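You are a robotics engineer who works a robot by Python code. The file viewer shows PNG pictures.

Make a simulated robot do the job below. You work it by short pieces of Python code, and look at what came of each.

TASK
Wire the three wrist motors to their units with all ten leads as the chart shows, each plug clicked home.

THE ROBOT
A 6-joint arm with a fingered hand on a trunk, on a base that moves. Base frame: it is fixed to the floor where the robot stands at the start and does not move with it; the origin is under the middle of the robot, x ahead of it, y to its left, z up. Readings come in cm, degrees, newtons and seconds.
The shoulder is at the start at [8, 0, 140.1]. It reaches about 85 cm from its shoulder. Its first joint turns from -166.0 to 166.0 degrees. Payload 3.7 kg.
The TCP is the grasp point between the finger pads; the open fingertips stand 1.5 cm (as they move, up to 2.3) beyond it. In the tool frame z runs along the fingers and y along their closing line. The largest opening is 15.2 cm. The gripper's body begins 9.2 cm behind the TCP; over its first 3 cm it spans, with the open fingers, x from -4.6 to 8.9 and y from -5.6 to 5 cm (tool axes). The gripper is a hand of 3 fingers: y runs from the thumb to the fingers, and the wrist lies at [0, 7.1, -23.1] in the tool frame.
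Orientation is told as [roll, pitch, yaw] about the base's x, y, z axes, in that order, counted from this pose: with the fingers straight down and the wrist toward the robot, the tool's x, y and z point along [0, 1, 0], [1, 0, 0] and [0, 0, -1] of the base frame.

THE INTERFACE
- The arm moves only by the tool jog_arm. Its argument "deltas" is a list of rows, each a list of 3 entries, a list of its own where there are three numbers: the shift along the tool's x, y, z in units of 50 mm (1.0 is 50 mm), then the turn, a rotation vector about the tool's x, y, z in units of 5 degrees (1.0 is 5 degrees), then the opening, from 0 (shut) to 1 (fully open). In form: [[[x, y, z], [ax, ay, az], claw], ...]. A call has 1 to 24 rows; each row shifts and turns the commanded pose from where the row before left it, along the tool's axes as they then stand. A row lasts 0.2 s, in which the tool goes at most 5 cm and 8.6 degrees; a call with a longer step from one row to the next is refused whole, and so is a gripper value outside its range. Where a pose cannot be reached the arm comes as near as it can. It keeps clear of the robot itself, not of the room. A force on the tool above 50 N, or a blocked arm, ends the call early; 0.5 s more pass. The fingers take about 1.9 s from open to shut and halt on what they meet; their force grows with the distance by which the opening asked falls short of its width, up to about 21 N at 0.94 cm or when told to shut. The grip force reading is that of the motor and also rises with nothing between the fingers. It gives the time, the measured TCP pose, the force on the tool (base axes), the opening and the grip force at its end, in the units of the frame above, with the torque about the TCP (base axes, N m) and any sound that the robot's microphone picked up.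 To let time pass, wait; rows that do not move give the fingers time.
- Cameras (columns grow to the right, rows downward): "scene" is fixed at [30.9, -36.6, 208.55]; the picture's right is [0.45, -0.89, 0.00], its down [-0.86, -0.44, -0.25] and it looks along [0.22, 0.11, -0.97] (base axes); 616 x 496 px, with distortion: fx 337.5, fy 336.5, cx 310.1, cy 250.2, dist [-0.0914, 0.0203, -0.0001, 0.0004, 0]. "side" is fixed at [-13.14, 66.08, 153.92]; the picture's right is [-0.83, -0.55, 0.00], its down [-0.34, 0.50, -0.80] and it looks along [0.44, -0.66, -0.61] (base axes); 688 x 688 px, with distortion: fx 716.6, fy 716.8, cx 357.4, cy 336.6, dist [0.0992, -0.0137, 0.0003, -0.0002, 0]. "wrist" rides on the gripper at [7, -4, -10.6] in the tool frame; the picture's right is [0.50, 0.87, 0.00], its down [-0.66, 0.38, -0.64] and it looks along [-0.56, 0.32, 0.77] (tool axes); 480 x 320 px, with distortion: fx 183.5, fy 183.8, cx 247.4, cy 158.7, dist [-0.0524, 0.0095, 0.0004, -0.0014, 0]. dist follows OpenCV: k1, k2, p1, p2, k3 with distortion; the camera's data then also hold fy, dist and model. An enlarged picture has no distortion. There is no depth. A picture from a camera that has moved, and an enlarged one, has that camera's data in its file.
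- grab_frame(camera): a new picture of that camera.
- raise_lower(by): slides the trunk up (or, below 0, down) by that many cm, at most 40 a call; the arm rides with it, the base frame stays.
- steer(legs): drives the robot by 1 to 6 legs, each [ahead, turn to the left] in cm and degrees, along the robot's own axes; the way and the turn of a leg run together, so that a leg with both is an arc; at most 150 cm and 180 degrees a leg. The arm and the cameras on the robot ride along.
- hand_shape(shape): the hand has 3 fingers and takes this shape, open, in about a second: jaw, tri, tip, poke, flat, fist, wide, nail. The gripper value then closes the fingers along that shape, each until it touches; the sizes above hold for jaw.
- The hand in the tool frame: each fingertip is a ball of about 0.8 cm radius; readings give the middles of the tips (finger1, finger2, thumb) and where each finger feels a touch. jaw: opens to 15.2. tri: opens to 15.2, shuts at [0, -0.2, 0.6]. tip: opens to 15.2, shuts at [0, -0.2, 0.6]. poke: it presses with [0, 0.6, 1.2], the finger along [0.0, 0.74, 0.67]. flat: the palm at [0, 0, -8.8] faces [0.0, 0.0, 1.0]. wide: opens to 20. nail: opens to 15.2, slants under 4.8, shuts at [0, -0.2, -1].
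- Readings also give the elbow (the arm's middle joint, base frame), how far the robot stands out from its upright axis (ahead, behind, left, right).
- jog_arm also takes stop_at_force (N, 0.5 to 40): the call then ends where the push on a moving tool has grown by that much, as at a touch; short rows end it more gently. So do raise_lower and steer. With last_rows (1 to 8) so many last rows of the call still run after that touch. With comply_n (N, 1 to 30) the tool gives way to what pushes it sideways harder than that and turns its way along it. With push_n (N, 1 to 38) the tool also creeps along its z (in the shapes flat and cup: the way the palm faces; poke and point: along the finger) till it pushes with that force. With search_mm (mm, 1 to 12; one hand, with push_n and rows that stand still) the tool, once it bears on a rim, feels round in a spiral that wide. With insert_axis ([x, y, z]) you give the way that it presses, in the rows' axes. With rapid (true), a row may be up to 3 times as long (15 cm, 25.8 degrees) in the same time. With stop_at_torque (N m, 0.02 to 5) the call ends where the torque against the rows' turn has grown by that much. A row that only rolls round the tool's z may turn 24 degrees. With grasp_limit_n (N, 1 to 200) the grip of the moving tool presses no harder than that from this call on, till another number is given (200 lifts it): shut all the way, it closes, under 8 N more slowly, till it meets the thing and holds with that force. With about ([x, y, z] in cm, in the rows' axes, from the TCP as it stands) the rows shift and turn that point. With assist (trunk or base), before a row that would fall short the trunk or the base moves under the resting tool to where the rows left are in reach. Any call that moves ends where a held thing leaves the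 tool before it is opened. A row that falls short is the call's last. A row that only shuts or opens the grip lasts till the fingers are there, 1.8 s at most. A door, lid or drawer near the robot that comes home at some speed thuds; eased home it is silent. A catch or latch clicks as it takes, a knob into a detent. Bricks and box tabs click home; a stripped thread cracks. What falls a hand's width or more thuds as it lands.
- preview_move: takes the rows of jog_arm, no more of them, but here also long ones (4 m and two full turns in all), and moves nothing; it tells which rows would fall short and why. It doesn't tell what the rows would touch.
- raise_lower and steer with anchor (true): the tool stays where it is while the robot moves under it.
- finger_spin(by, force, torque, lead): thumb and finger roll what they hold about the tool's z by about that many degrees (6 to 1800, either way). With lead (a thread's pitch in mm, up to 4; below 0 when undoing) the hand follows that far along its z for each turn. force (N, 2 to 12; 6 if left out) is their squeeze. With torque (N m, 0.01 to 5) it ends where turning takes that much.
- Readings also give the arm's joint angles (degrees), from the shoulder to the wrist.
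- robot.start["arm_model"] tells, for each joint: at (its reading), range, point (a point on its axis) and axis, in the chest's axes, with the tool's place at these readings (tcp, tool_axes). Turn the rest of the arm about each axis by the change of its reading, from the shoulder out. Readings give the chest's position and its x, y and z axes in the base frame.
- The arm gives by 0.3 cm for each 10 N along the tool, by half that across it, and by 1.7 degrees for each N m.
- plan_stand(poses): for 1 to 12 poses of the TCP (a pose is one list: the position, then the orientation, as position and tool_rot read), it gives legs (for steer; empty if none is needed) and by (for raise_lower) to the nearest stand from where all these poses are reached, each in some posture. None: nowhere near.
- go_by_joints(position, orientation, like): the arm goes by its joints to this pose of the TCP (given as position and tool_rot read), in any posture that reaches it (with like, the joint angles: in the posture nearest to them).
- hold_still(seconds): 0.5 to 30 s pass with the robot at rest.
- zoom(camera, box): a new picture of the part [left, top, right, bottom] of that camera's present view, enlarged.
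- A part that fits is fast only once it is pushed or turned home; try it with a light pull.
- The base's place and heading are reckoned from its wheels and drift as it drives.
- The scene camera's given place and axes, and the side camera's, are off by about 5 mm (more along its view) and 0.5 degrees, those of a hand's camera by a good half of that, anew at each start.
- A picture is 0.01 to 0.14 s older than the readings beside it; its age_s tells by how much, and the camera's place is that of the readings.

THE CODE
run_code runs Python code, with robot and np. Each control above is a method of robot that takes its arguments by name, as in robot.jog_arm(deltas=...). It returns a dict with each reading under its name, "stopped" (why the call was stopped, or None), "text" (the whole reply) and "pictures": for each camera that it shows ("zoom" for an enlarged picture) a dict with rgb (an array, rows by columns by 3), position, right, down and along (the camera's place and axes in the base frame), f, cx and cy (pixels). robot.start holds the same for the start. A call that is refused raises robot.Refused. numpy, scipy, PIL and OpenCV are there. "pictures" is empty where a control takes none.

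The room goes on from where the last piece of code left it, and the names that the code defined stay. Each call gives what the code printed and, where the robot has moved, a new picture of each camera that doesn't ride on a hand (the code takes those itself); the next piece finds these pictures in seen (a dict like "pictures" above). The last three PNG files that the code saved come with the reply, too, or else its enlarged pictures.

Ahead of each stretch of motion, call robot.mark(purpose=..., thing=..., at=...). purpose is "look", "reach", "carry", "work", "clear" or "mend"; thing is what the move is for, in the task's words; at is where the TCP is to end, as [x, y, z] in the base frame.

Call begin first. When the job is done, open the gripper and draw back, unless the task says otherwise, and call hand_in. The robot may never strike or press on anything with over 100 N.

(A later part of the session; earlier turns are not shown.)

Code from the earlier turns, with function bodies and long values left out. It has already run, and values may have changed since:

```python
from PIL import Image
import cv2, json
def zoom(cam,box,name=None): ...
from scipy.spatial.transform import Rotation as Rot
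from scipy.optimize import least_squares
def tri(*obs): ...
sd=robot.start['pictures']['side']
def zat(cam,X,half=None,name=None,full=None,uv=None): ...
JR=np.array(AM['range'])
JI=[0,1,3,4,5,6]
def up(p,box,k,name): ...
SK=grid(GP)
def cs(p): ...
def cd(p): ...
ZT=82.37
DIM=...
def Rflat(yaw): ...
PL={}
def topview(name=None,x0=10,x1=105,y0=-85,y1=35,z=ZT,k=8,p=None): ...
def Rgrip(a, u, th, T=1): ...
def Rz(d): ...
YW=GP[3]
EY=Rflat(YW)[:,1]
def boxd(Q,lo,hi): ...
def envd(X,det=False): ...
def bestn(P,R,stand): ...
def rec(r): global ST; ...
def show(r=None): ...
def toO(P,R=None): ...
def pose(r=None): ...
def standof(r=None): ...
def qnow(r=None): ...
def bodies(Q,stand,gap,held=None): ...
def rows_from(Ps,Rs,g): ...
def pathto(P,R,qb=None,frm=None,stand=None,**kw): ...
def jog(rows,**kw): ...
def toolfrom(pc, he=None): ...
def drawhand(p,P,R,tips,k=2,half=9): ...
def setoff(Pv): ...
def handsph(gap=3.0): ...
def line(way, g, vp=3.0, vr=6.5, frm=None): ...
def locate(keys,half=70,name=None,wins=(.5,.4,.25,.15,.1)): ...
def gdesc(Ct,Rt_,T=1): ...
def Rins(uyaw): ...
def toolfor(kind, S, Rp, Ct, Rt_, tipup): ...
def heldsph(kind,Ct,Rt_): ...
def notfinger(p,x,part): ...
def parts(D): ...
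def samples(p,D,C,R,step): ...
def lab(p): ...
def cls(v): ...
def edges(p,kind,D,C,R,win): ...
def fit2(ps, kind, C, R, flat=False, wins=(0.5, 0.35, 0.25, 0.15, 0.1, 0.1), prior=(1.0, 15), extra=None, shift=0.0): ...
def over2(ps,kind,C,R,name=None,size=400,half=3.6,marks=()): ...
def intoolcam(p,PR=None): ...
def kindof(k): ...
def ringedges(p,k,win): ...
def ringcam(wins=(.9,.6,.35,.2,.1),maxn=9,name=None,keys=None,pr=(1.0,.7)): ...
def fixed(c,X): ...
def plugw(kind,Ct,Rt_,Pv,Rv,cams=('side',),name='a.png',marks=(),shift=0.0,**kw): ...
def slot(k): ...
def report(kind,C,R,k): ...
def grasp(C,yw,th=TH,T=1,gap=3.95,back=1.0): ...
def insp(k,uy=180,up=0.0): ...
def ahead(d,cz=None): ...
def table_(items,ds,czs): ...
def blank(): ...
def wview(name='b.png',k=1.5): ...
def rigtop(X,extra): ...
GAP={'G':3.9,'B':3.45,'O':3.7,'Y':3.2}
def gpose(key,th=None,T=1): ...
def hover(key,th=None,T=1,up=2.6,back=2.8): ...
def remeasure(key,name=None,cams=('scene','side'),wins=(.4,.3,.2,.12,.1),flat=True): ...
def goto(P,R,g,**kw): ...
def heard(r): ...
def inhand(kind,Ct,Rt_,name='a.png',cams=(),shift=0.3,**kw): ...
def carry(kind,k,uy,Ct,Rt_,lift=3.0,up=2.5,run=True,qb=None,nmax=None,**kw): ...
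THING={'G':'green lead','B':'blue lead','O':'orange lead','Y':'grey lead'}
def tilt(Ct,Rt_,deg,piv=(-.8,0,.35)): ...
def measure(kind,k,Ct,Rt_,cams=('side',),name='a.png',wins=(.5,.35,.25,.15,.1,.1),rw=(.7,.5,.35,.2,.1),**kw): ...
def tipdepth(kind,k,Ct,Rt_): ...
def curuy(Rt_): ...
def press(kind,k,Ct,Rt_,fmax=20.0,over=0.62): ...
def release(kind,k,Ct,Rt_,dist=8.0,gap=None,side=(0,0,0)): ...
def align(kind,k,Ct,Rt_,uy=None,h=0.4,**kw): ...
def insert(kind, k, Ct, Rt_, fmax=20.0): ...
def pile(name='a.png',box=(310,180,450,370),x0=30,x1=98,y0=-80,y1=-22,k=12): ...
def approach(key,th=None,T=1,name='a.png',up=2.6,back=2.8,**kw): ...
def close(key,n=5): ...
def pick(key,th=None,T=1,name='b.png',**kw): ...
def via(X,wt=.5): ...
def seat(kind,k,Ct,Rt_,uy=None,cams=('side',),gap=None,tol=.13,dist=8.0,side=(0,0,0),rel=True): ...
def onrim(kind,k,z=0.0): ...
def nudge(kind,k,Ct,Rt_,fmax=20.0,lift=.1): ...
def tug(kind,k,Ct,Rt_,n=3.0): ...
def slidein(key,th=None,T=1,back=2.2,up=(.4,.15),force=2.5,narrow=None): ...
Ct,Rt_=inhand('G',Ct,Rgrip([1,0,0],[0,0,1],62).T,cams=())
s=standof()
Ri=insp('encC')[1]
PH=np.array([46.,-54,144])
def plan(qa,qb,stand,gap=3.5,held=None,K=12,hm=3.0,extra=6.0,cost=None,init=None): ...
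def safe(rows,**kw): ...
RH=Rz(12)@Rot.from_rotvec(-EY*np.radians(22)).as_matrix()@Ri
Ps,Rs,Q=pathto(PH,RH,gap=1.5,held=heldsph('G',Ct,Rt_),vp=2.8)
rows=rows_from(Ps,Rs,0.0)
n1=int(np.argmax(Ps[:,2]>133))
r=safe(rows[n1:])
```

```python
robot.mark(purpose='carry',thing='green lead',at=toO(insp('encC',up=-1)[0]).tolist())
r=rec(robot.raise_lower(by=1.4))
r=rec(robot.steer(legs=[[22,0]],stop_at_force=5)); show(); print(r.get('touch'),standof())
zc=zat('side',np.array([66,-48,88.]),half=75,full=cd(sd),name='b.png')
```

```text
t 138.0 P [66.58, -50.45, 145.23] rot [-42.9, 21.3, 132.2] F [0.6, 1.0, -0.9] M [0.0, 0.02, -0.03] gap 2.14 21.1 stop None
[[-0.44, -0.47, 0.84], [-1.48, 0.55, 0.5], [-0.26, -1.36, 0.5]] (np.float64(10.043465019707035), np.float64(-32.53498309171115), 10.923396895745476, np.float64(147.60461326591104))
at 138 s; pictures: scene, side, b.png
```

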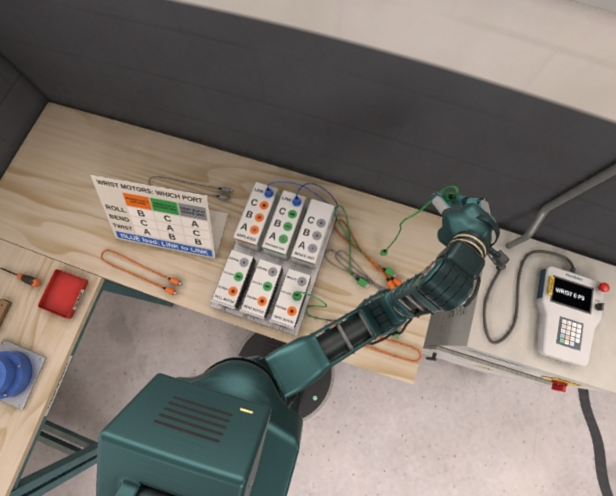

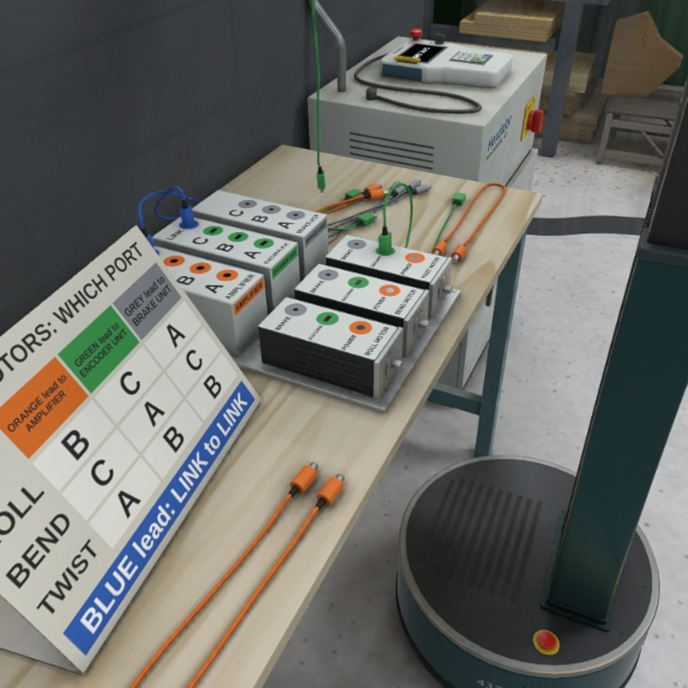

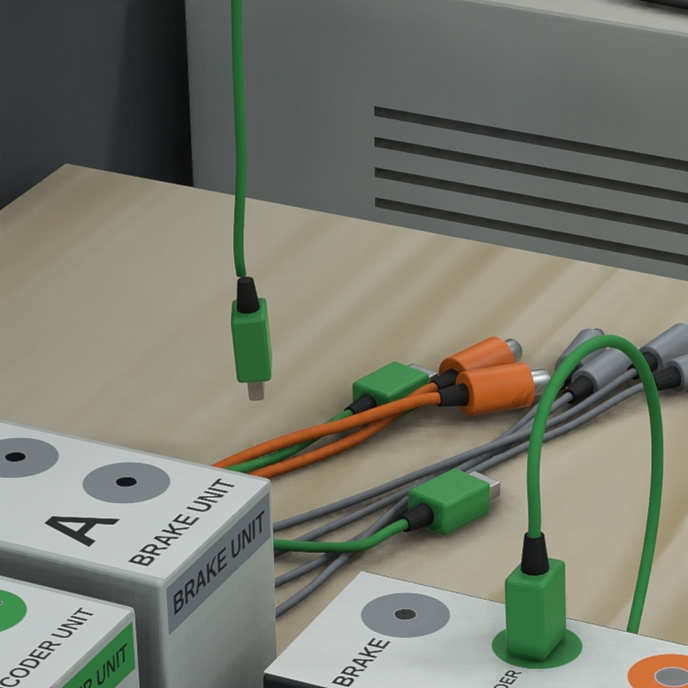

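```python
za=zat('scene',None,uv=(388,248)); up(za,(150,130,450,380),1.5,'a.png')
g=cs(za); im=za['rgb'].astype(float); m=(im[...,1]>im[...,0]*1.4)&(im[...,1]>im[...,2]*1.3); m=cv2.erode(m.astype(np.uint8),np.ones((13,13))); m[:200]=0; m[330:]=0; yy,xx=np.nonzero(m); print(xx.mean(),yy.mean())
X,e=tri((g,(xx.mean(),yy.mean())),(cd(zc),(252,340))); print(X,e,pose()[0])
for d in (12,16):
    for cz in (144,141):
        print(d,cz,bestn(*insp('encC'),ahead(d,cz))[0],[int(bestn(*grasp(np.array([x,-47,83.2]),yw_),ahead(d,cz))[0]) for x in (78,82) for yw_ in (10,-15,-45)])
```

```text
403.30252100840335 241.53781512605042
[ 77.87 -54.96  82.6 ] [1.24, 1.24] [ 67.33 -49.93 145.52]
12 144 23.68170485181045 [13, 37, 26, -99, 31, 28]
12 141 19.875593161407195 [28, 28, 21, 9, 32, 25]
16 144 19.899817124839146 [28, 32, 25, 6, 37, 27]
16 141 16.134624813739435 [22, 23, 19, 28, 26, 20]
at 140 s; pictures: a.png
```

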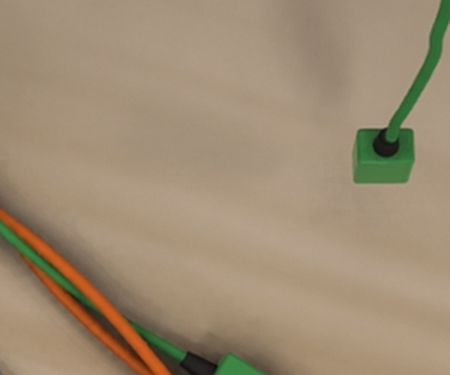

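```python
r=rec(robot.steer(legs=[[14,0]],stop_at_force=5)); show(); print(standof())
def hang():
    a=cs(zoom('scene',[340,170,460,267])); b=cd(zoom('side',[240,110,360,230]))
    return a,b
a,b=hang(); Image.fromarray(np.hstack([cv2.resize(a['rgb'],(493,400)),cv2.resize(b['rgb'],(400,400))])).save('a.png')
P_,R_=pose(); PM=np.array([67.,-45,124]); RM=Rz(3)@Rot.from_rotvec(-EY*np.radians(12)).as_matrix()@Ri; print(P_,bestn(PM,RM,standof()))
```

```text
t 146.5 P [80.2, -47.83, 145.35] rot [-42.9, 21.3, 132.2] F [-0.7, 1.7, -1.2] M [-0.02, 0.03, 0.05] gap 2.11 21.4 stop None
(np.float64(23.573465019707037), np.float64(-29.95498309171115), 10.864969294102766, np.float64(147.58461326591106))
[ 80.95 -47.31 145.64] (-99, None)
at 147 s; pictures: scene, side, a.png
```

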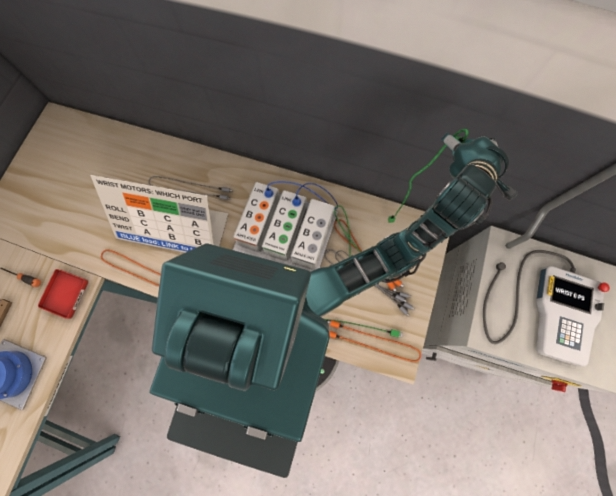

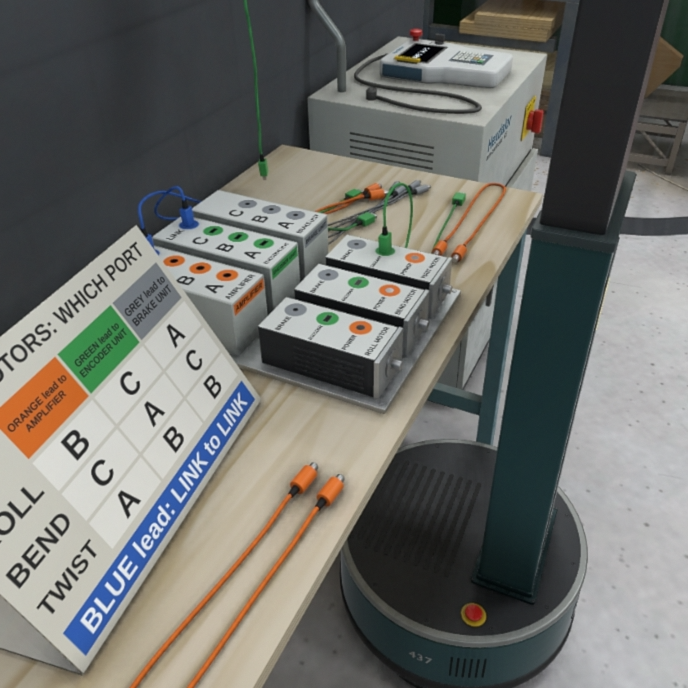

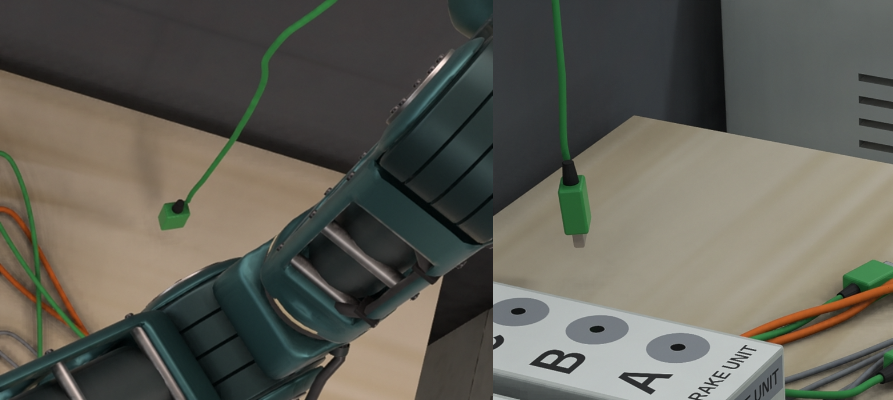

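```python
print(tri((a,(175*616/493,215*500/400)),(b,((575-493)*688/400,205*688/400))))
for X in [(74,-50,134),(72,-50,128),(70,-48,120),(70,-42,114)]:
    print(X,[(dp,dy,int(bestn(np.array(X,float),Rz(dy)@Rot.from_rotvec(-EY*np.radians(dp)).as_matrix()@Ri,standof())[0])) for dp in (10,20,30) for dy in (0,15,30)])
```

```text
(array([ 82.36, -42.54,  88.66]), [0.15, 0.15])
(74, -50, 134) [(10, 0, 2), (10, 15, 6), (10, 30, 9), (20, 0, 9), (20, 15, 16), (20, 30, 16), (30, 0, 6), (30, 15, 16), (30, 30, 17)]
(72, -50, 128) [(10, 0, 10), (10, 15, 13), (10, 30, 8), (20, 0, 7), (20, 15, 15), (20, 30, 9), (30, 0, 6), (30, 15, 15), (30, 30, 8)]
(70, -48, 120) [(10, 0, 8), (10, 15, 11), (10, 30, 1), (20, 0, 7), (20, 15, 11), (20, 30, -99), (30, 0, 9), (30, 15, 7), (30, 30, -99)]
(70, -42, 114) [(10, 0, 9), (10, 15, 12), (10, 30, -99), (20, 0, 9), (20, 15, 9), (20, 30, -99), (30, 0, 12), (30, 15, 3), (30, 30, -99)]
at 147 s; pictures: none, as the robot has not moved
```

```python
RM=Rz(12)@Rot.from_rotvec(-EY*np.radians(18)).as_matrix()@Ri
r=safe(line([(np.array([79.5,-49,141.5]),RH),(np.array([72.5,-50.5,132]),RM),(np.array([70,-48,121]),RM)],0.0,vp=[1.2,2.0,3.0])); show(); print(heard(r),r.get('touch'))
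a,b=hang(); Image.fromarray(np.hstack([cv2.resize(a['rgb'],(616,500)),cv2.resize(b['rgb'],(500,500))])).save('a.png')
```

```text
t 152.3 P [69.23, -48.27, 120.49] rot [-38.8, 20.2, 133.2] F [-0.6, -0.9, -0.6] M [0.02, 0.03, 0.01] gap 2.11 21.0 stop None
[] [[-0.52, -0.29, 0.66], [-1.45, 0.57, 0.41], [-0.18, -1.42, 0.42]]
at 153 s; pictures: scene, side, a.png
```

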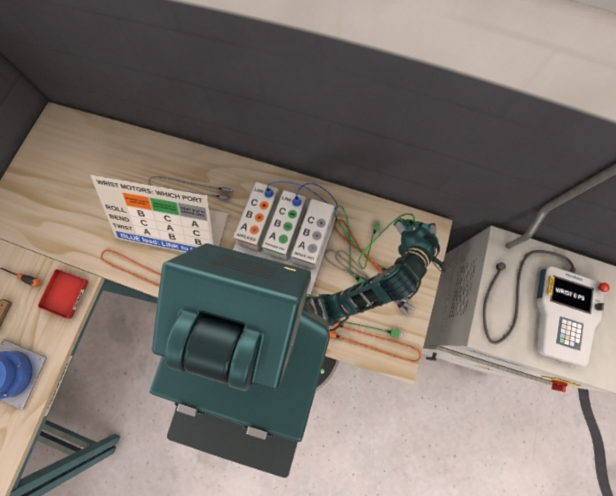

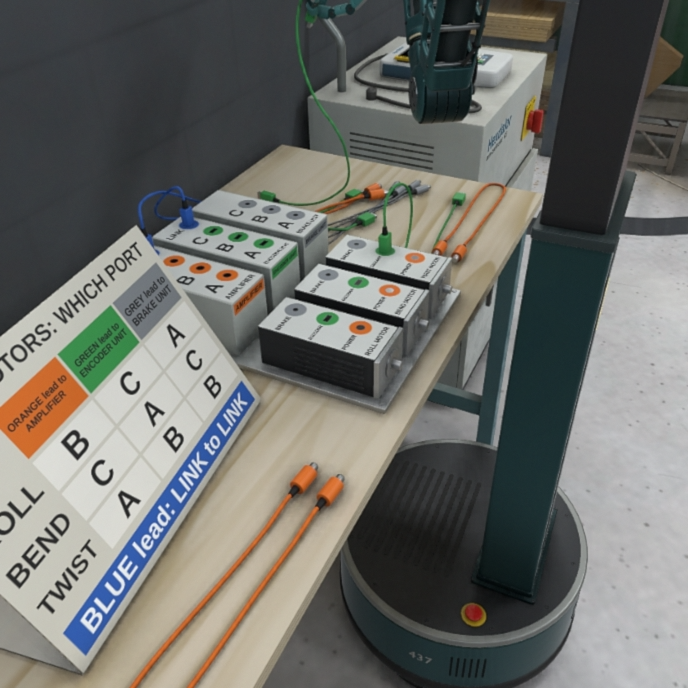

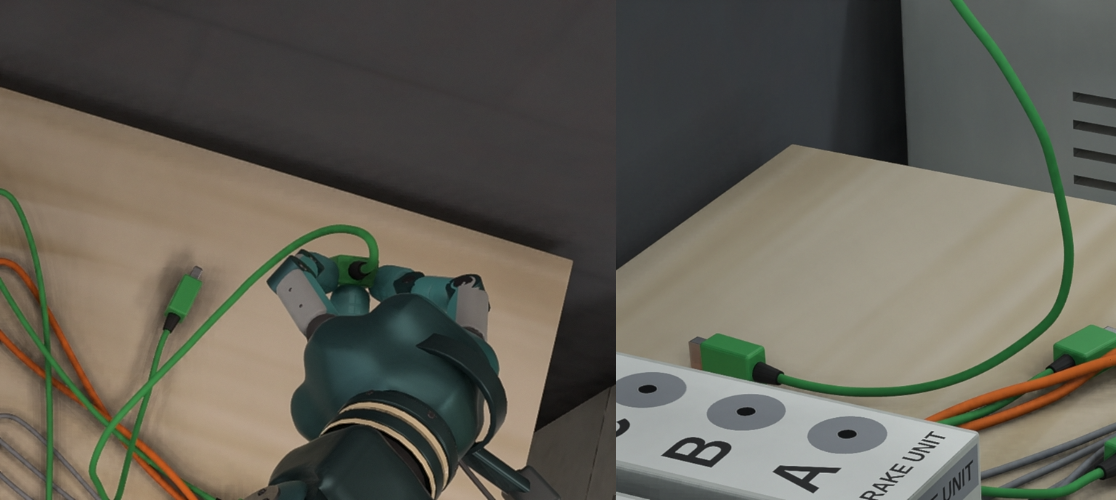

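```python
Ct,Rt_=inhand('G',Ct,Rt_,name=None)
rows=carry('G','encC',180,Ct,Rt_,lift=0,vp=3.0,up=2.2)
Ct,Rt_=measure('G','encC',Ct,Rt_,rw=(1.2,.8,.5,.35,.2,.1)); wview()
```

```text
in hand [-0.96 -0.51  1.59] (0.007, 88, 92, [92], []) theta 61.3 side -1.7 roll 0.8 tips(a,s,u) [[-0.7, 0.07, 1.44], [-1.02, -1.56, 0.7], [-0.91, 1.68, 0.63]]
rows 16 len 42 arm clr 13.7 hand clr 2.1 margin 7.6 zmax 121 q [  57.   12.    0.  135.   28.  -81. -157.] [-34.  -2.   0. 110. -55. -87. -82.]
t 156.3 P [65.42, -12.54, 99.11] rot [-26.4, 12.0, 126.1] F [0.2, 0.4, -0.1] M [-0.03, 0.03, -0.01] gap 2.09 21.1 stop None
[[-0.54, -0.37, 0.6], [-1.4, 0.46, 0.42], [-0.23, -1.34, 0.43]] [[-0.14, -0.07, 0.28], [-1.65, 0.94, 0.42], [-0.04, -1.88, 0.44]] []
rings {'encA': 72, 'encB': 72, 'encC': 72, 'encL': 38, 'ampA': 72, 'ampB': 41, 'ampL': 23} res 0.006 seen-read [ 0.2  -0.32  0.07] rot [ 0.12 -0.17 -0.27]
(0.019, 177, 203, [100, 103], [[0.0, 0.0]])
tip-socket (rig) [ 0.22 -0.54  2.65] lean 2.1 1.5 u yaw 0.3
theta 63.2 side -0.8 roll 0.5 tips(a,s,u) [[-0.74, 0.03, 1.43], [-1.0, -1.6, 0.67], [-0.94, 1.65, 0.62]]
at 156 s; pictures: scene, side, a.png, b.png
```

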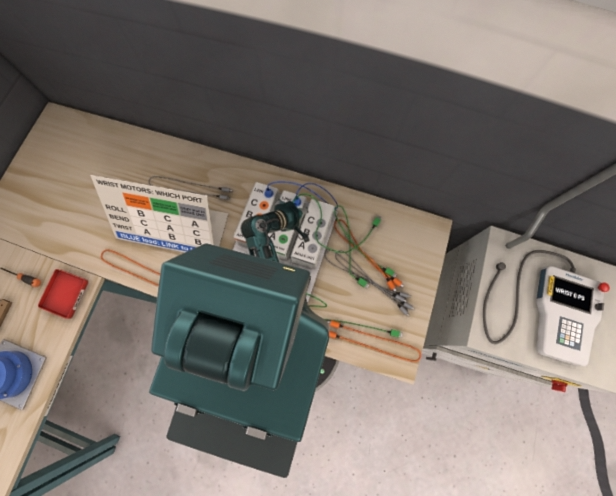

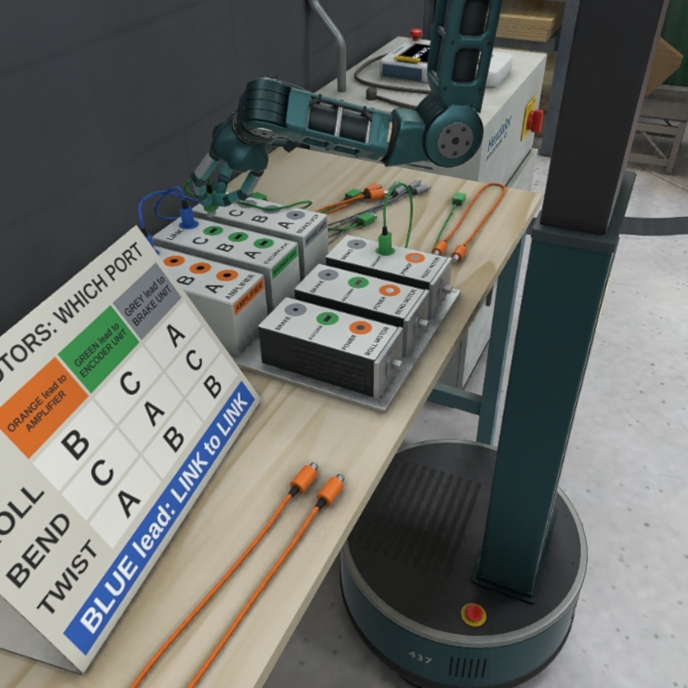

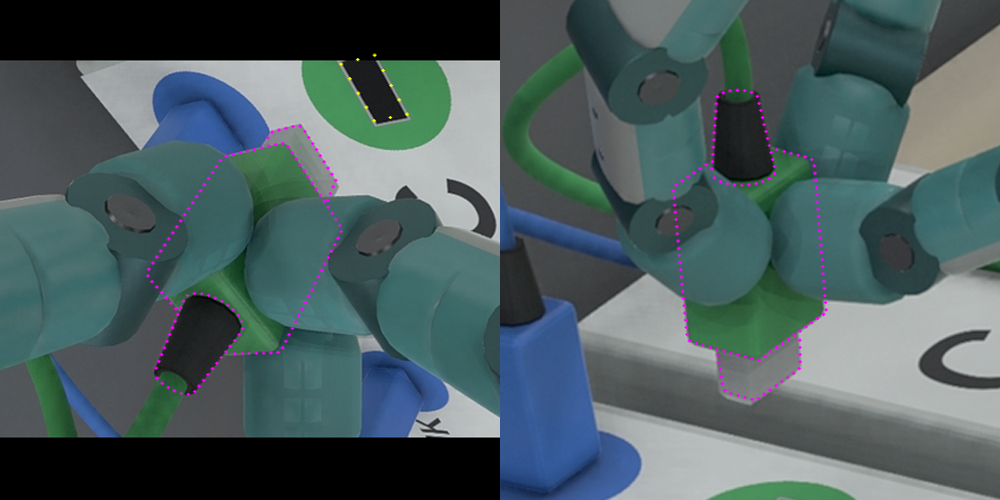

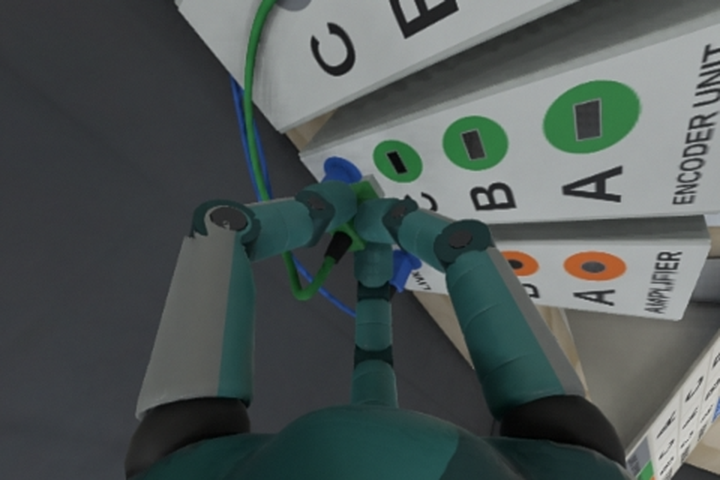

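```python
def seat(kind,k,Ct,Rt_,uy=None,cams=('side',),gap=None,dist=8.0,side=(0,0,0),rel=True,**kw):
    Ct,Rt_=align(kind,k,Ct,Rt_,uy=uy,h=.4,cams=cams,**kw)
    e=tipdepth(kind,k,Ct,Rt_)
    if np.hypot(*e[:2])>.35: print('large offset'); return False,Ct,Rt_
    ok=insert(kind,k,Ct,Rt_)
    if not ok and -.2<tipdepth(kind,k,Ct,Rt_)[2]<.3:
        Ct,Rt_=measure(kind,k,Ct,Rt_,cams=cams,wins=(.3,.2,.15,.1,.1),rw=(.4,.3,.2,.1)); e=tipdepth(kind,k,Ct,Rt_)
        if e[2]<-.15: ok=press(kind,k,Ct,Rt_)
        elif np.hypot(*e[:2])<.45 and e[2]<.2:
            Ct,Rt_=measure(kind,k,Ct,Rt_,cams=cams,wins=(.2,.15,.1),rw=(.3,.2,.1),extra=onrim(kind,k,-.02)); ok=nudge(kind,k,Ct,Rt_)
    if ok: ok=tug(kind,k,Ct,Rt_)
    if ok and rel: release(kind,k,Ct,Rt_,gap=gap,dist=dist,side=side)
    print('OK' if ok else 'NOT DONE'); return ok,Ct,Rt_
ok,Ct,Rt_=seat('G','encC',Ct,Rt_,uy=180,gap=GAP['G'])
pile('b.png',box=(280,165,450,340),y1=5,x0=42,k=10)
```

```text
rings {'encA': 72, 'encB': 72, 'encC': 47, 'encL': 26, 'ampA': 72, 'ampB': 14, 'ampC': 44, 'ampL': 28} res 0.006 seen-read [-0.    0.01 -0.08] rot [ 0.14 -0.11 -0.21]
(0.026, 126, 179, [78, 101], [[0.0, 0.0]])
tip-socket (rig) [-0.01  0.17  0.2 ] lean 0.5 0.5 u yaw 0.0
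theta 63.9 side -0.3 roll 0.4 tips(a,s,u) [[-0.76, 0.04, 1.43], [-1.0, -1.6, 0.66], [-0.97, 1.65, 0.62]]
entered [ 0.04 -0.04 -0.27] F [0.1, -0.8, 3.6] []
pressed [ 0.07  0.08 -0.99] F [-2.3, 0.0, 15.1] ['heard: snap']
STOPPED: stopped in row 8: the force on the tool changed by as much as was asked; the commanded pose now lies on the row's line, as far along as the tool got
tug F [0.0, -0.6, -1.1] tip [ 0.01 -0.03 -0.96] []
t 166.9 P [62.18, -12.48, 104.04] rot [-20.4, 10.9, 127.0] F [-0.3, -0.1, 0.0] M [0.01, 0.03, -0.01] gap 4.03 0.0 stop None
[]
OK
at 167 s; pictures: scene, side, a.png, b.png
```

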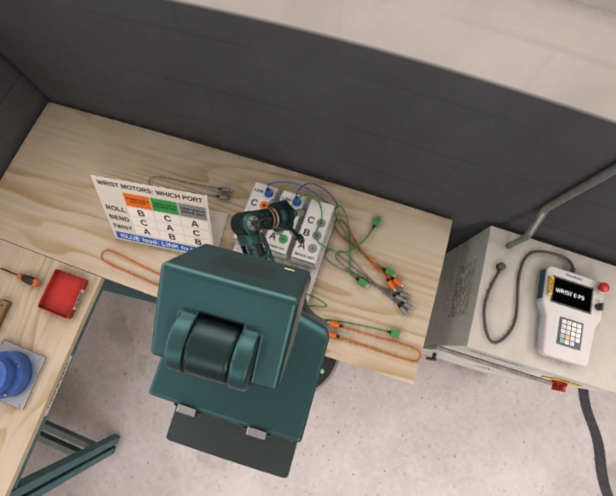

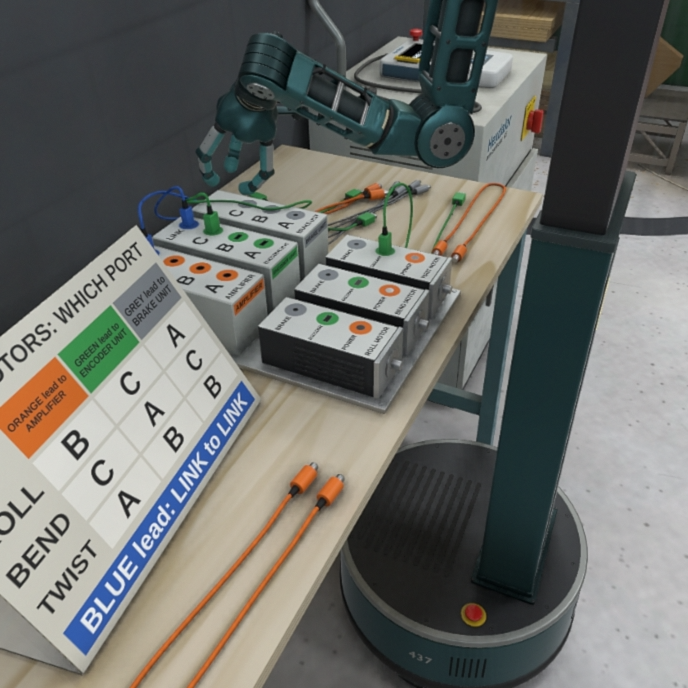

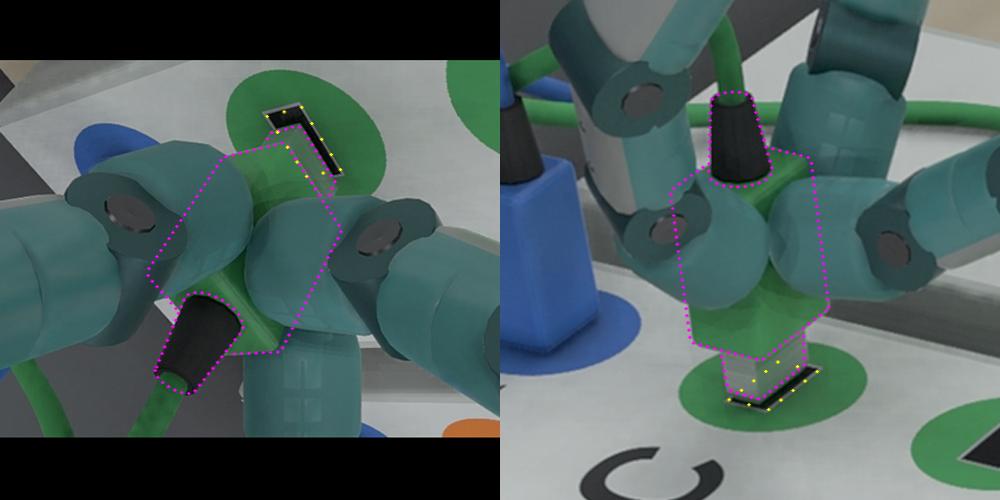

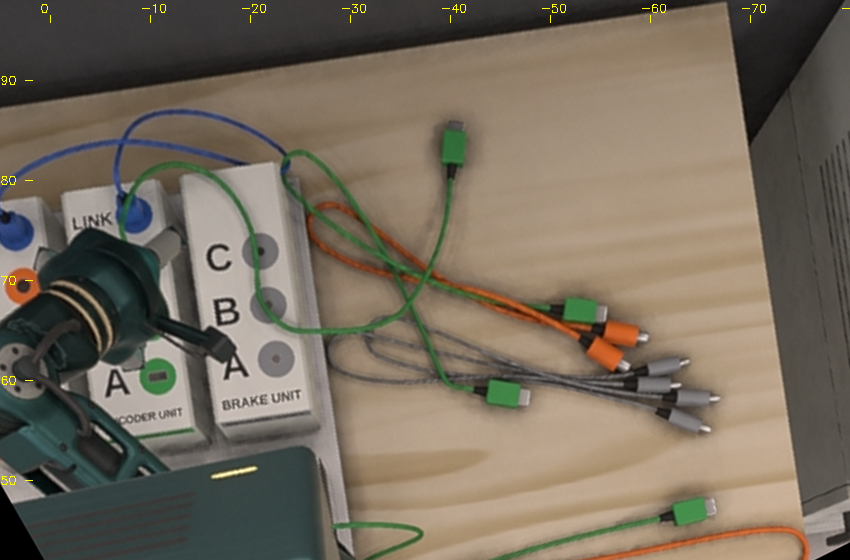

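```python
def find(key,x,y,yw,name=None,cams=('scene',),wins=(1.0,.7,.5,.3,.2,.12,.1)):
    kind=PL[key][0]; PL[key]=(kind,np.array([x,y,ZT+DIM[kind]['H']/2]),yw); return remeasure(key,name,cams=cams,wins=wins)
find('G2b',83.4,-40.3,-5,'a.png')
kind,C,yw=PL['G2b']; over2([fixed('scene',C),fixed('side',C)],'G',C,Rflat(yw),'a.png',half=4.5)
for cz in (147.6,144,141,138): print(cz,bestn(*gpose('G2b'),ahead(0,cz)),bestn(*insp('roll_enc'),ahead(-27,cz))[0])
```

```text
G2b moved [-0.31 -0.08  0.  ] yaw -5.0 -> -5.6 (0.019, 155, 171, [171], [])
147.6 (np.float64(19.84232876853602), array([ 36.83,  23.11,   0.  ,  35.84,  54.2 , -56.5 ,  -8.02])) 19.616434694978125
144 (np.float64(38.152640059412676), array([ 36.83,  17.1 ,   0.  ,  55.14,  48.35, -64.84,   3.87])) 15.30091561055987
141 (np.float64(27.617199558485563), array([ 36.83,  14.62,   0.  ,  65.89,  45.86, -70.48,  10.42])) 11.92580710155606
138 (np.float64(18.560303973488033), array([ 36.83,  13.23,   0.  ,  74.62,  44.27, -75.66,  15.84])) 8.738236078684736
at 167 s; pictures: a.png
```

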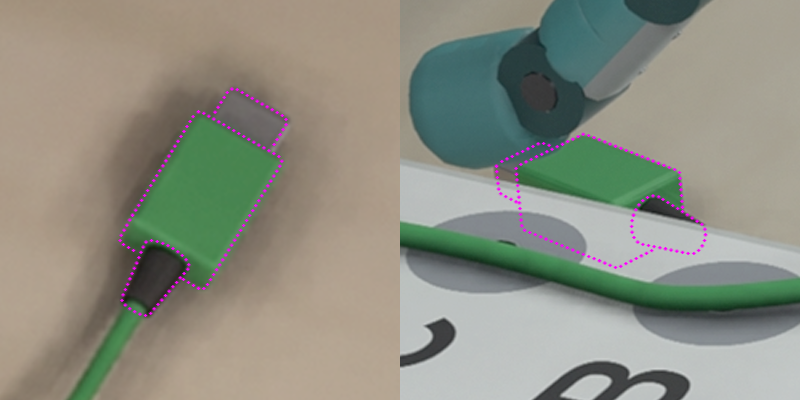

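```python
ARCH=[np.r_[42.5,-31,98,5.0],np.r_[43,-37,94,4.0],np.r_[77,-8,100,4],np.r_[78,-17,97,3.5],np.r_[64,-28,91,2.5],np.r_[76,-29,89,2.5]]
Ph,Rh=hover('G2b'); Ps,Rs,Q=pathto(Ph,Rh,gap=3.9,extra=3); print(np.c_[Ps,Q[:,JI]][::3].round())
approach('G2b'); Ct,Rt_=pick('G2b')
```

```text
rows 29 len 38 arm clr 13.5 hand clr 2.6 margin 7.6 zmax 105 q [ -37.   -0.    0.  122.  -55. -101.  -96.] [ 38.  13.   0.  59.  48. -66.   2.]
[[  63.  -12.  104.  -37.   -0.  122.  -55. -101.  -96.]
 [  64.  -15.  105.  -29.   -2.  127.  -48. -105.  -86.]
 [  65.  -18.  104.  -18.   -3.  128.  -39. -107.  -74.]
 [  68.  -21.  103.   -6.   -3.  124.  -28. -107.  -60.]
 [  70.  -24.  101.    4.   -2.  119.  -16. -105.  -47.]
 [  72.  -27.   99.   14.   -0.  111.   -3. -101.  -35.]
 [  74.  -30.   96.   22.    2.  102.    9.  -95.  -24.]
 [  76.  -33.   94.   29.    4.   91.   20.  -88.  -15.]
 [  78.  -36.   91.   34.    7.   79.   32.  -79.   -7.]
 [  79.  -39.   89.   37.   11.   65.   43.  -70.   -0.]]
rows 29 len 38 arm clr 13.5 hand clr 2.6 margin 7.6 zmax 105 q [ -37.   -0.    0.  122.  -55. -101.  -96.] [ 38.  13.   0.  59.  48. -66.   2.]
t 173.7 P [78.55, -40.29, 87.18] rot [51.0, -24.0, -77.2] F [-1.0, 0.4, -0.6] M [0.0, -0.01, 0.02] gap 4.03 0.1 stop None
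off [-0.1  -0.05 -0.1 ] dq 0.3
G2b moved [-0.02  0.11  0.  ] yaw -5.6 -> -6.0 (0.015, 120, 129, [129], [])
STOPPED: stopped in row 15: the force on the tool changed by as much as was asked; the commanded pose now lies on the row's line, as far along as the tool got
at [ 0.06  0.03 -0.27] F [0.8, 1.0, 1.5]
G2b moved [-0.01  0.03  0.  ] yaw -6.0 -> -5.6 (0.017, 135, 156, [156], [])
rel [ 0.07  0.01 -0.27]
gap 1.78 15.8 F [-0.06, 0.18, 0.13] [[-0.14, -0.11, 1.09], [-1.55, 0.62, 0.52], [-0.34, -1.25, 0.61]] [[0.09, 0.06, 0.32], [-1.84, 1.07, 0.51], [0.03, -1.79, 0.61]]
in hand [-0.9  -0.3   1.68] (0.016, 93, 107, [107], []) theta 56.6 side -2.5 roll 2.2 tips(a,s,u) [[-0.56, 0.27, 1.6], [-1.13, -1.58, 0.6], [-0.79, 1.82, 0.57]]
at 180 s; pictures: scene, side, a.png, b.png
```

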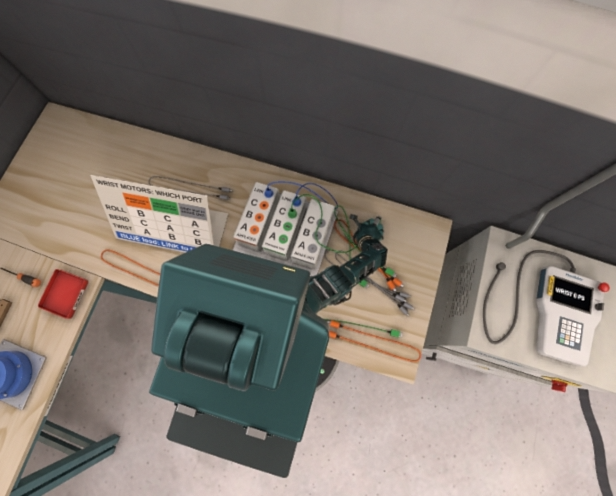

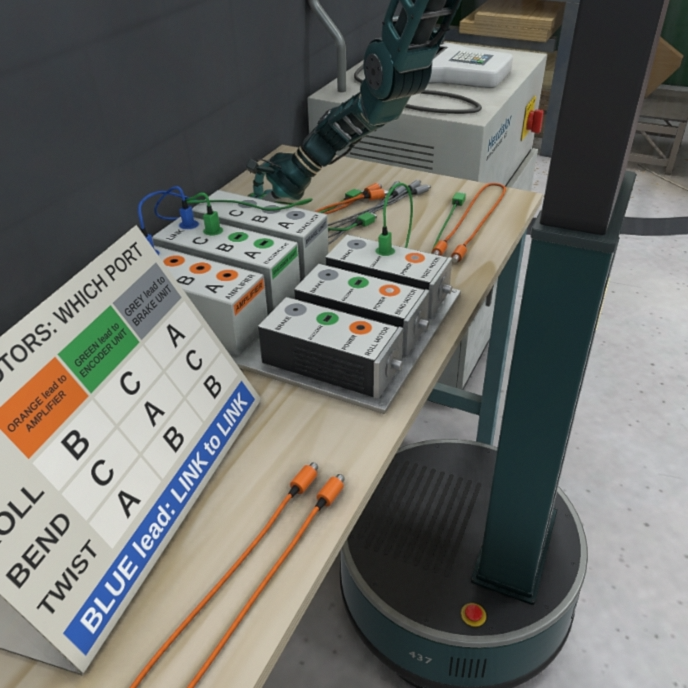

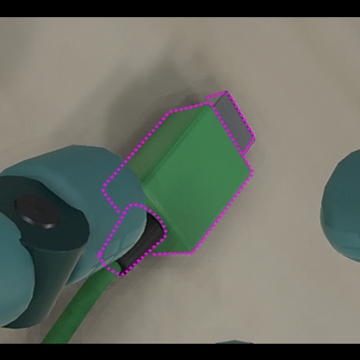

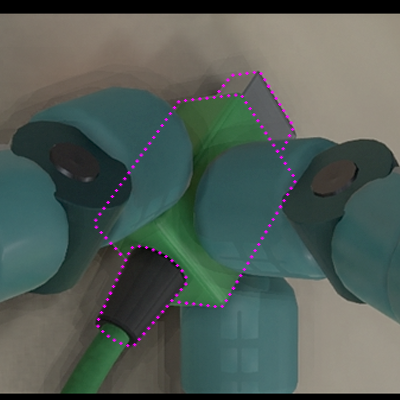

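```python
CTG,RTG=np.array([-1.0,-.52,1.58]),Rgrip([1,0,0],[0,0,1],63.5).T
def carry2(kind,k,uy,Ct,Rt_,d,up,lift=3.0,run=True,qb=None,**kw):
    # arm part first, to where a roll of d cm brings the plug up cm over socket k
    s=standof(); hv=Rflat(s[2])[:,0]; P_,R_=pose(); Pl=P_+[0,0,lift]; Pi,Ri=toolfor(kind,SK[k]-hv*d,Rins(YW+uy),Ct,Rt_,up); kw.setdefault('extra',3)
    Ps,Rs,Q=pathto(Pi,Ri,qb=qb,frm=(Pl,R_,qnow()),gap=1.5,held=heldsph(kind,Ct,Rt_),**kw)
    rows=(line([(P_+[0,0,min(lift,.8)],R_),(Pl,R_)],0.0,vp=[.8,1.3]) if lift else [])+rows_from(Ps,Rs,0.0)
    if not run: print(np.c_[Ps,Q[:,JI]][::3].round()); return rows
    robot.mark(purpose='carry',thing=THING[kind],at=toO(toolfor(kind,SK[k],Rins(YW+uy),Ct,Rt_,-1.1)[0]).tolist())
    r=safe(rows); show(); print(r.get('touch'),heard(r)); return rows
rows=carry2('G','roll_enc',180,CTG,RTG,-28,12,lift=4,run=False,vp=3.0)
```

```text
rows 29 len 53 arm clr 13.7 hand clr 3.0 margin 7.4 zmax 107 q [ 37.  17.   0.  56.  48. -65.   5.] [ -49.   17.    0.  100.  -61. -107.  -85.]
[[  82.  -40.   89.   37.   17.   56.   48.  -65.    5.]
 [  83.  -37.   90.   34.   16.   61.   42.  -69.   -5.]
 [  83.  -34.   92.   31.   15.   67.   35.  -74.  -17.]
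 [  83.  -30.   95.   27.   15.   73.   26.  -78.  -28.]
 [  83.  -26.   97.   22.   16.   80.   17.  -84.  -39.]
 [  83.  -22.  100.   15.   16.   88.    7.  -90.  -49.]
 [  81.  -18.  103.    5.   17.   96.   -5.  -96.  -58.]
 [  78.  -13.  106.   -8.   18.  104.  -21. -102.  -68.]
 [  74.   -7.  107.  -24.   18.  107.  -39. -106.  -77.]
 [  68.   -2.  106.  -41.   17.  104.  -55. -108.  -83.]]
at 180 s; pictures: none, as the robot has not moved
```

```python
ARCH=[np.r_[42.5,-31,98,5.0],np.r_[43,-37,94,4.0],np.r_[77,-8,99,5],np.r_[79,-16,97,5],np.r_[80,-24,92,5]]
rows=carry2('G','roll_enc',180,CTG,RTG,-28,12,lift=4,vp=3.0,cost=via([77,-27,106],1.5))
r=rec(robot.steer(legs=[[-28,0]],stop_at_force=5)); show(); print(standof(),r.get('touch'))
def rigview(name='b.png',k=11):
    return topview(name,x0=25,x1=92,y0=-42,y1=14,k=k,z=93,p=cs(zoom('scene',[170,150,420,352])))
rigview(); wview('c.png')
```

```text
rows 32 len 60 arm clr 13.6 hand clr 3.7 margin 7.4 zmax 107 q [ 37.  17.   0.  56.  48. -65.   5.] [ -49.   17.    0.  100.  -61. -107.  -85.]
t 188.1 P [64.0, 0.18, 105.6] rot [-23.3, 13.0, 125.7] F [-0.2, -0.5, -0.8] M [0.0, 0.0, 0.02] gap 1.85 16.0 stop None
[[-0.39, -0.37, 0.6], [-1.53, 0.54, 0.48], [-0.32, -1.24, 0.47]] []
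t 194.0 P [36.67, -5.07, 105.62] rot [-23.4, 12.9, 125.7] F [-0.2, 0.0, -1.4] M [0.01, -0.01, -0.02] gap 1.76 14.5 stop None
(np.float64(-3.6545571780672086), np.float64(-35.53533076457134), 10.882930176906486, np.float64(147.7642250886038)) [[-0.54, -0.52, 0.75], [-1.58, 0.57, 0.49], [-0.31, -1.24, 0.59]]
at 194 s; pictures: scene, side, b.png, c.png
```

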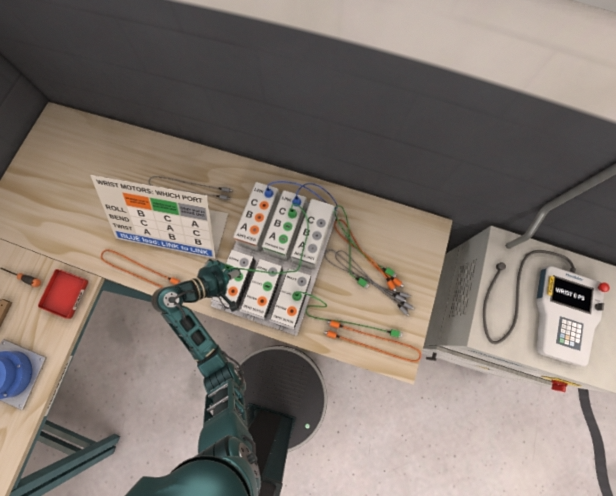

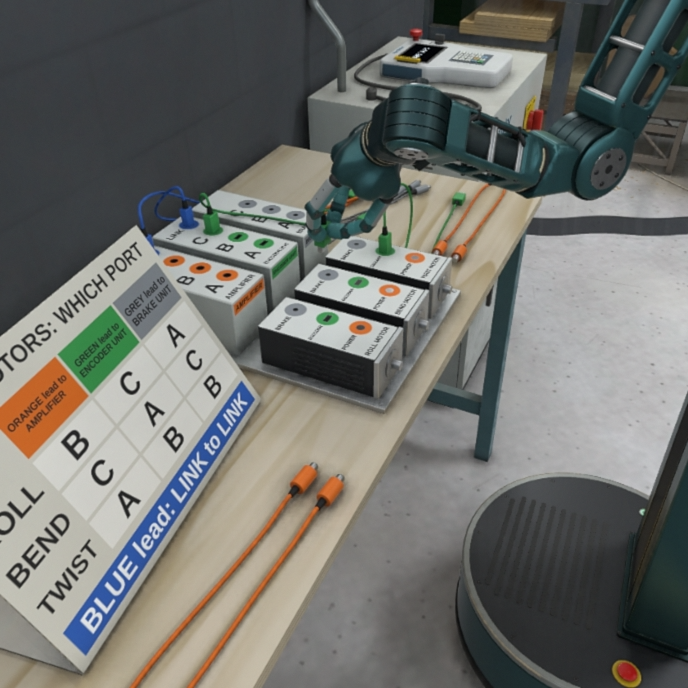

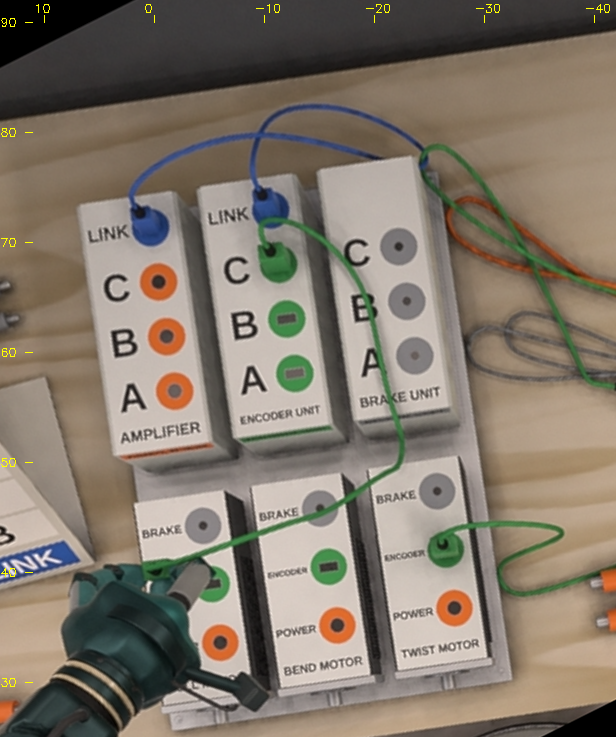

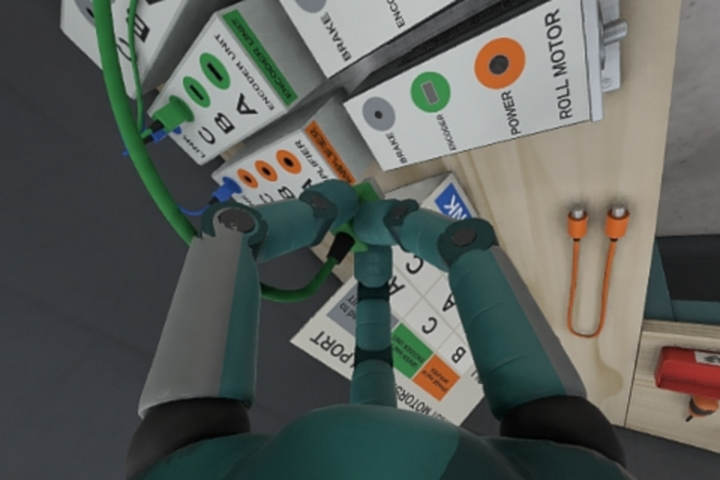

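```python
def align(kind,k,Ct,Rt_,uy=None,h=0.4,**kw):
    uy=curuy(Rt_) if uy is None else uy
    robot.mark(purpose='work',thing=THING[kind],at=toO(toolfor(kind,SK[k],Rins(YW+uy),Ct,Rt_,-DIM[kind]['Lt'])[0]).tolist())
    e=tipdepth(kind,k,Ct,Rt_)
    if e[2]>4: h+=.15
    hs=[(hh,v) for hh,v in [(h+2.2,2.2),(h+.6,.8)] if e[2]>hh+.6]+[(h,.3)]
    r=safe(line([toolfor(kind,SK[k],Rins(YW+uy),Ct,Rt_,hh) for hh,v in hs],0.0,vp=[v for hh,v in hs],vr=3))
    return measure(kind,k,Ct,Rt_,wins=(.35,.25,.15,.1,.1),rw=(.5,.3,.2,.1),**kw)
Ct,Rt_=measure('G','roll_enc',CTG,RTG,rw=(1.2,.8,.5,.35,.2,.1),name='c.png')
ok,Ct,Rt_=seat('G','roll_enc',Ct,Rt_,uy=180,gap=GAP['G'])
rigview()
```

```text
rings {'roll_pow': 72, 'roll_enc': 72, 'roll_brake': 72, 'encA': 72, 'ampA': 72, 'encB': 72, 'ampB': 72, 'encC': 55, 'ampC': 72} res 0.006 seen-read [-0.07  0.13 -0.02] rot [-0.02 -0.12 -0.22]
(0.02, 164, 192, [104, 88], [[0.0, 0.0]])
tip-socket (rig) [ 0.26  0.22 11.95] lean 1.7 0.3 u yaw -0.6
theta 65.0 side 0.3 roll 0.4 tips(a,s,u) [[-1.0, 0.13, 1.47], [-0.92, -1.74, 0.55], [-0.89, 1.69, 0.6]]
rings {'roll_pow': 72, 'roll_enc': 49, 'bend_brake': 72, 'roll_brake': 23, 'encA': 72, 'encB': 72, 'ampB': 26, 'encC': 54} res 0.006 seen-read [0.06 0.02 0.01] rot [-0.1  -0.16 -0.28]
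(0.024, 129, 163, [82, 81], [[0.0, 0.0]])
tip-socket (rig) [0.11 0.01 0.46] lean 0.7 0.4 u yaw -1.6
theta 65.8 side 0.5 roll 1.8 tips(a,s,u) [[-1.02, 0.17, 1.47], [-0.92, -1.72, 0.6], [-0.91, 1.71, 0.57]]
entered [ 0.08 -0.04 -0.39] F [-1.6, -0.1, 3.2] []
pressed [ 0.04  0.01 -1.16] F [-4.7, -1.8, 13.1] ['heard: snap']
STOPPED: stopped in row 7: the force on the tool changed by as much as was asked; the commanded pose now lies on the row's line, as far along as the tool got
tug F [0.0, -0.7, -1.2] tip [-0.02 -0.01 -0.9 ] []
t 204.7 P [33.26, -5.84, 101.27] rot [-21.6, 12.0, 126.7] F [-0.4, 0.3, 0.3] M [-0.03, -0.01, -0.01] gap 3.91 0.1 stop None
[]
OK
at 205 s; pictures: scene, side, c.png, a.png, b.png
```

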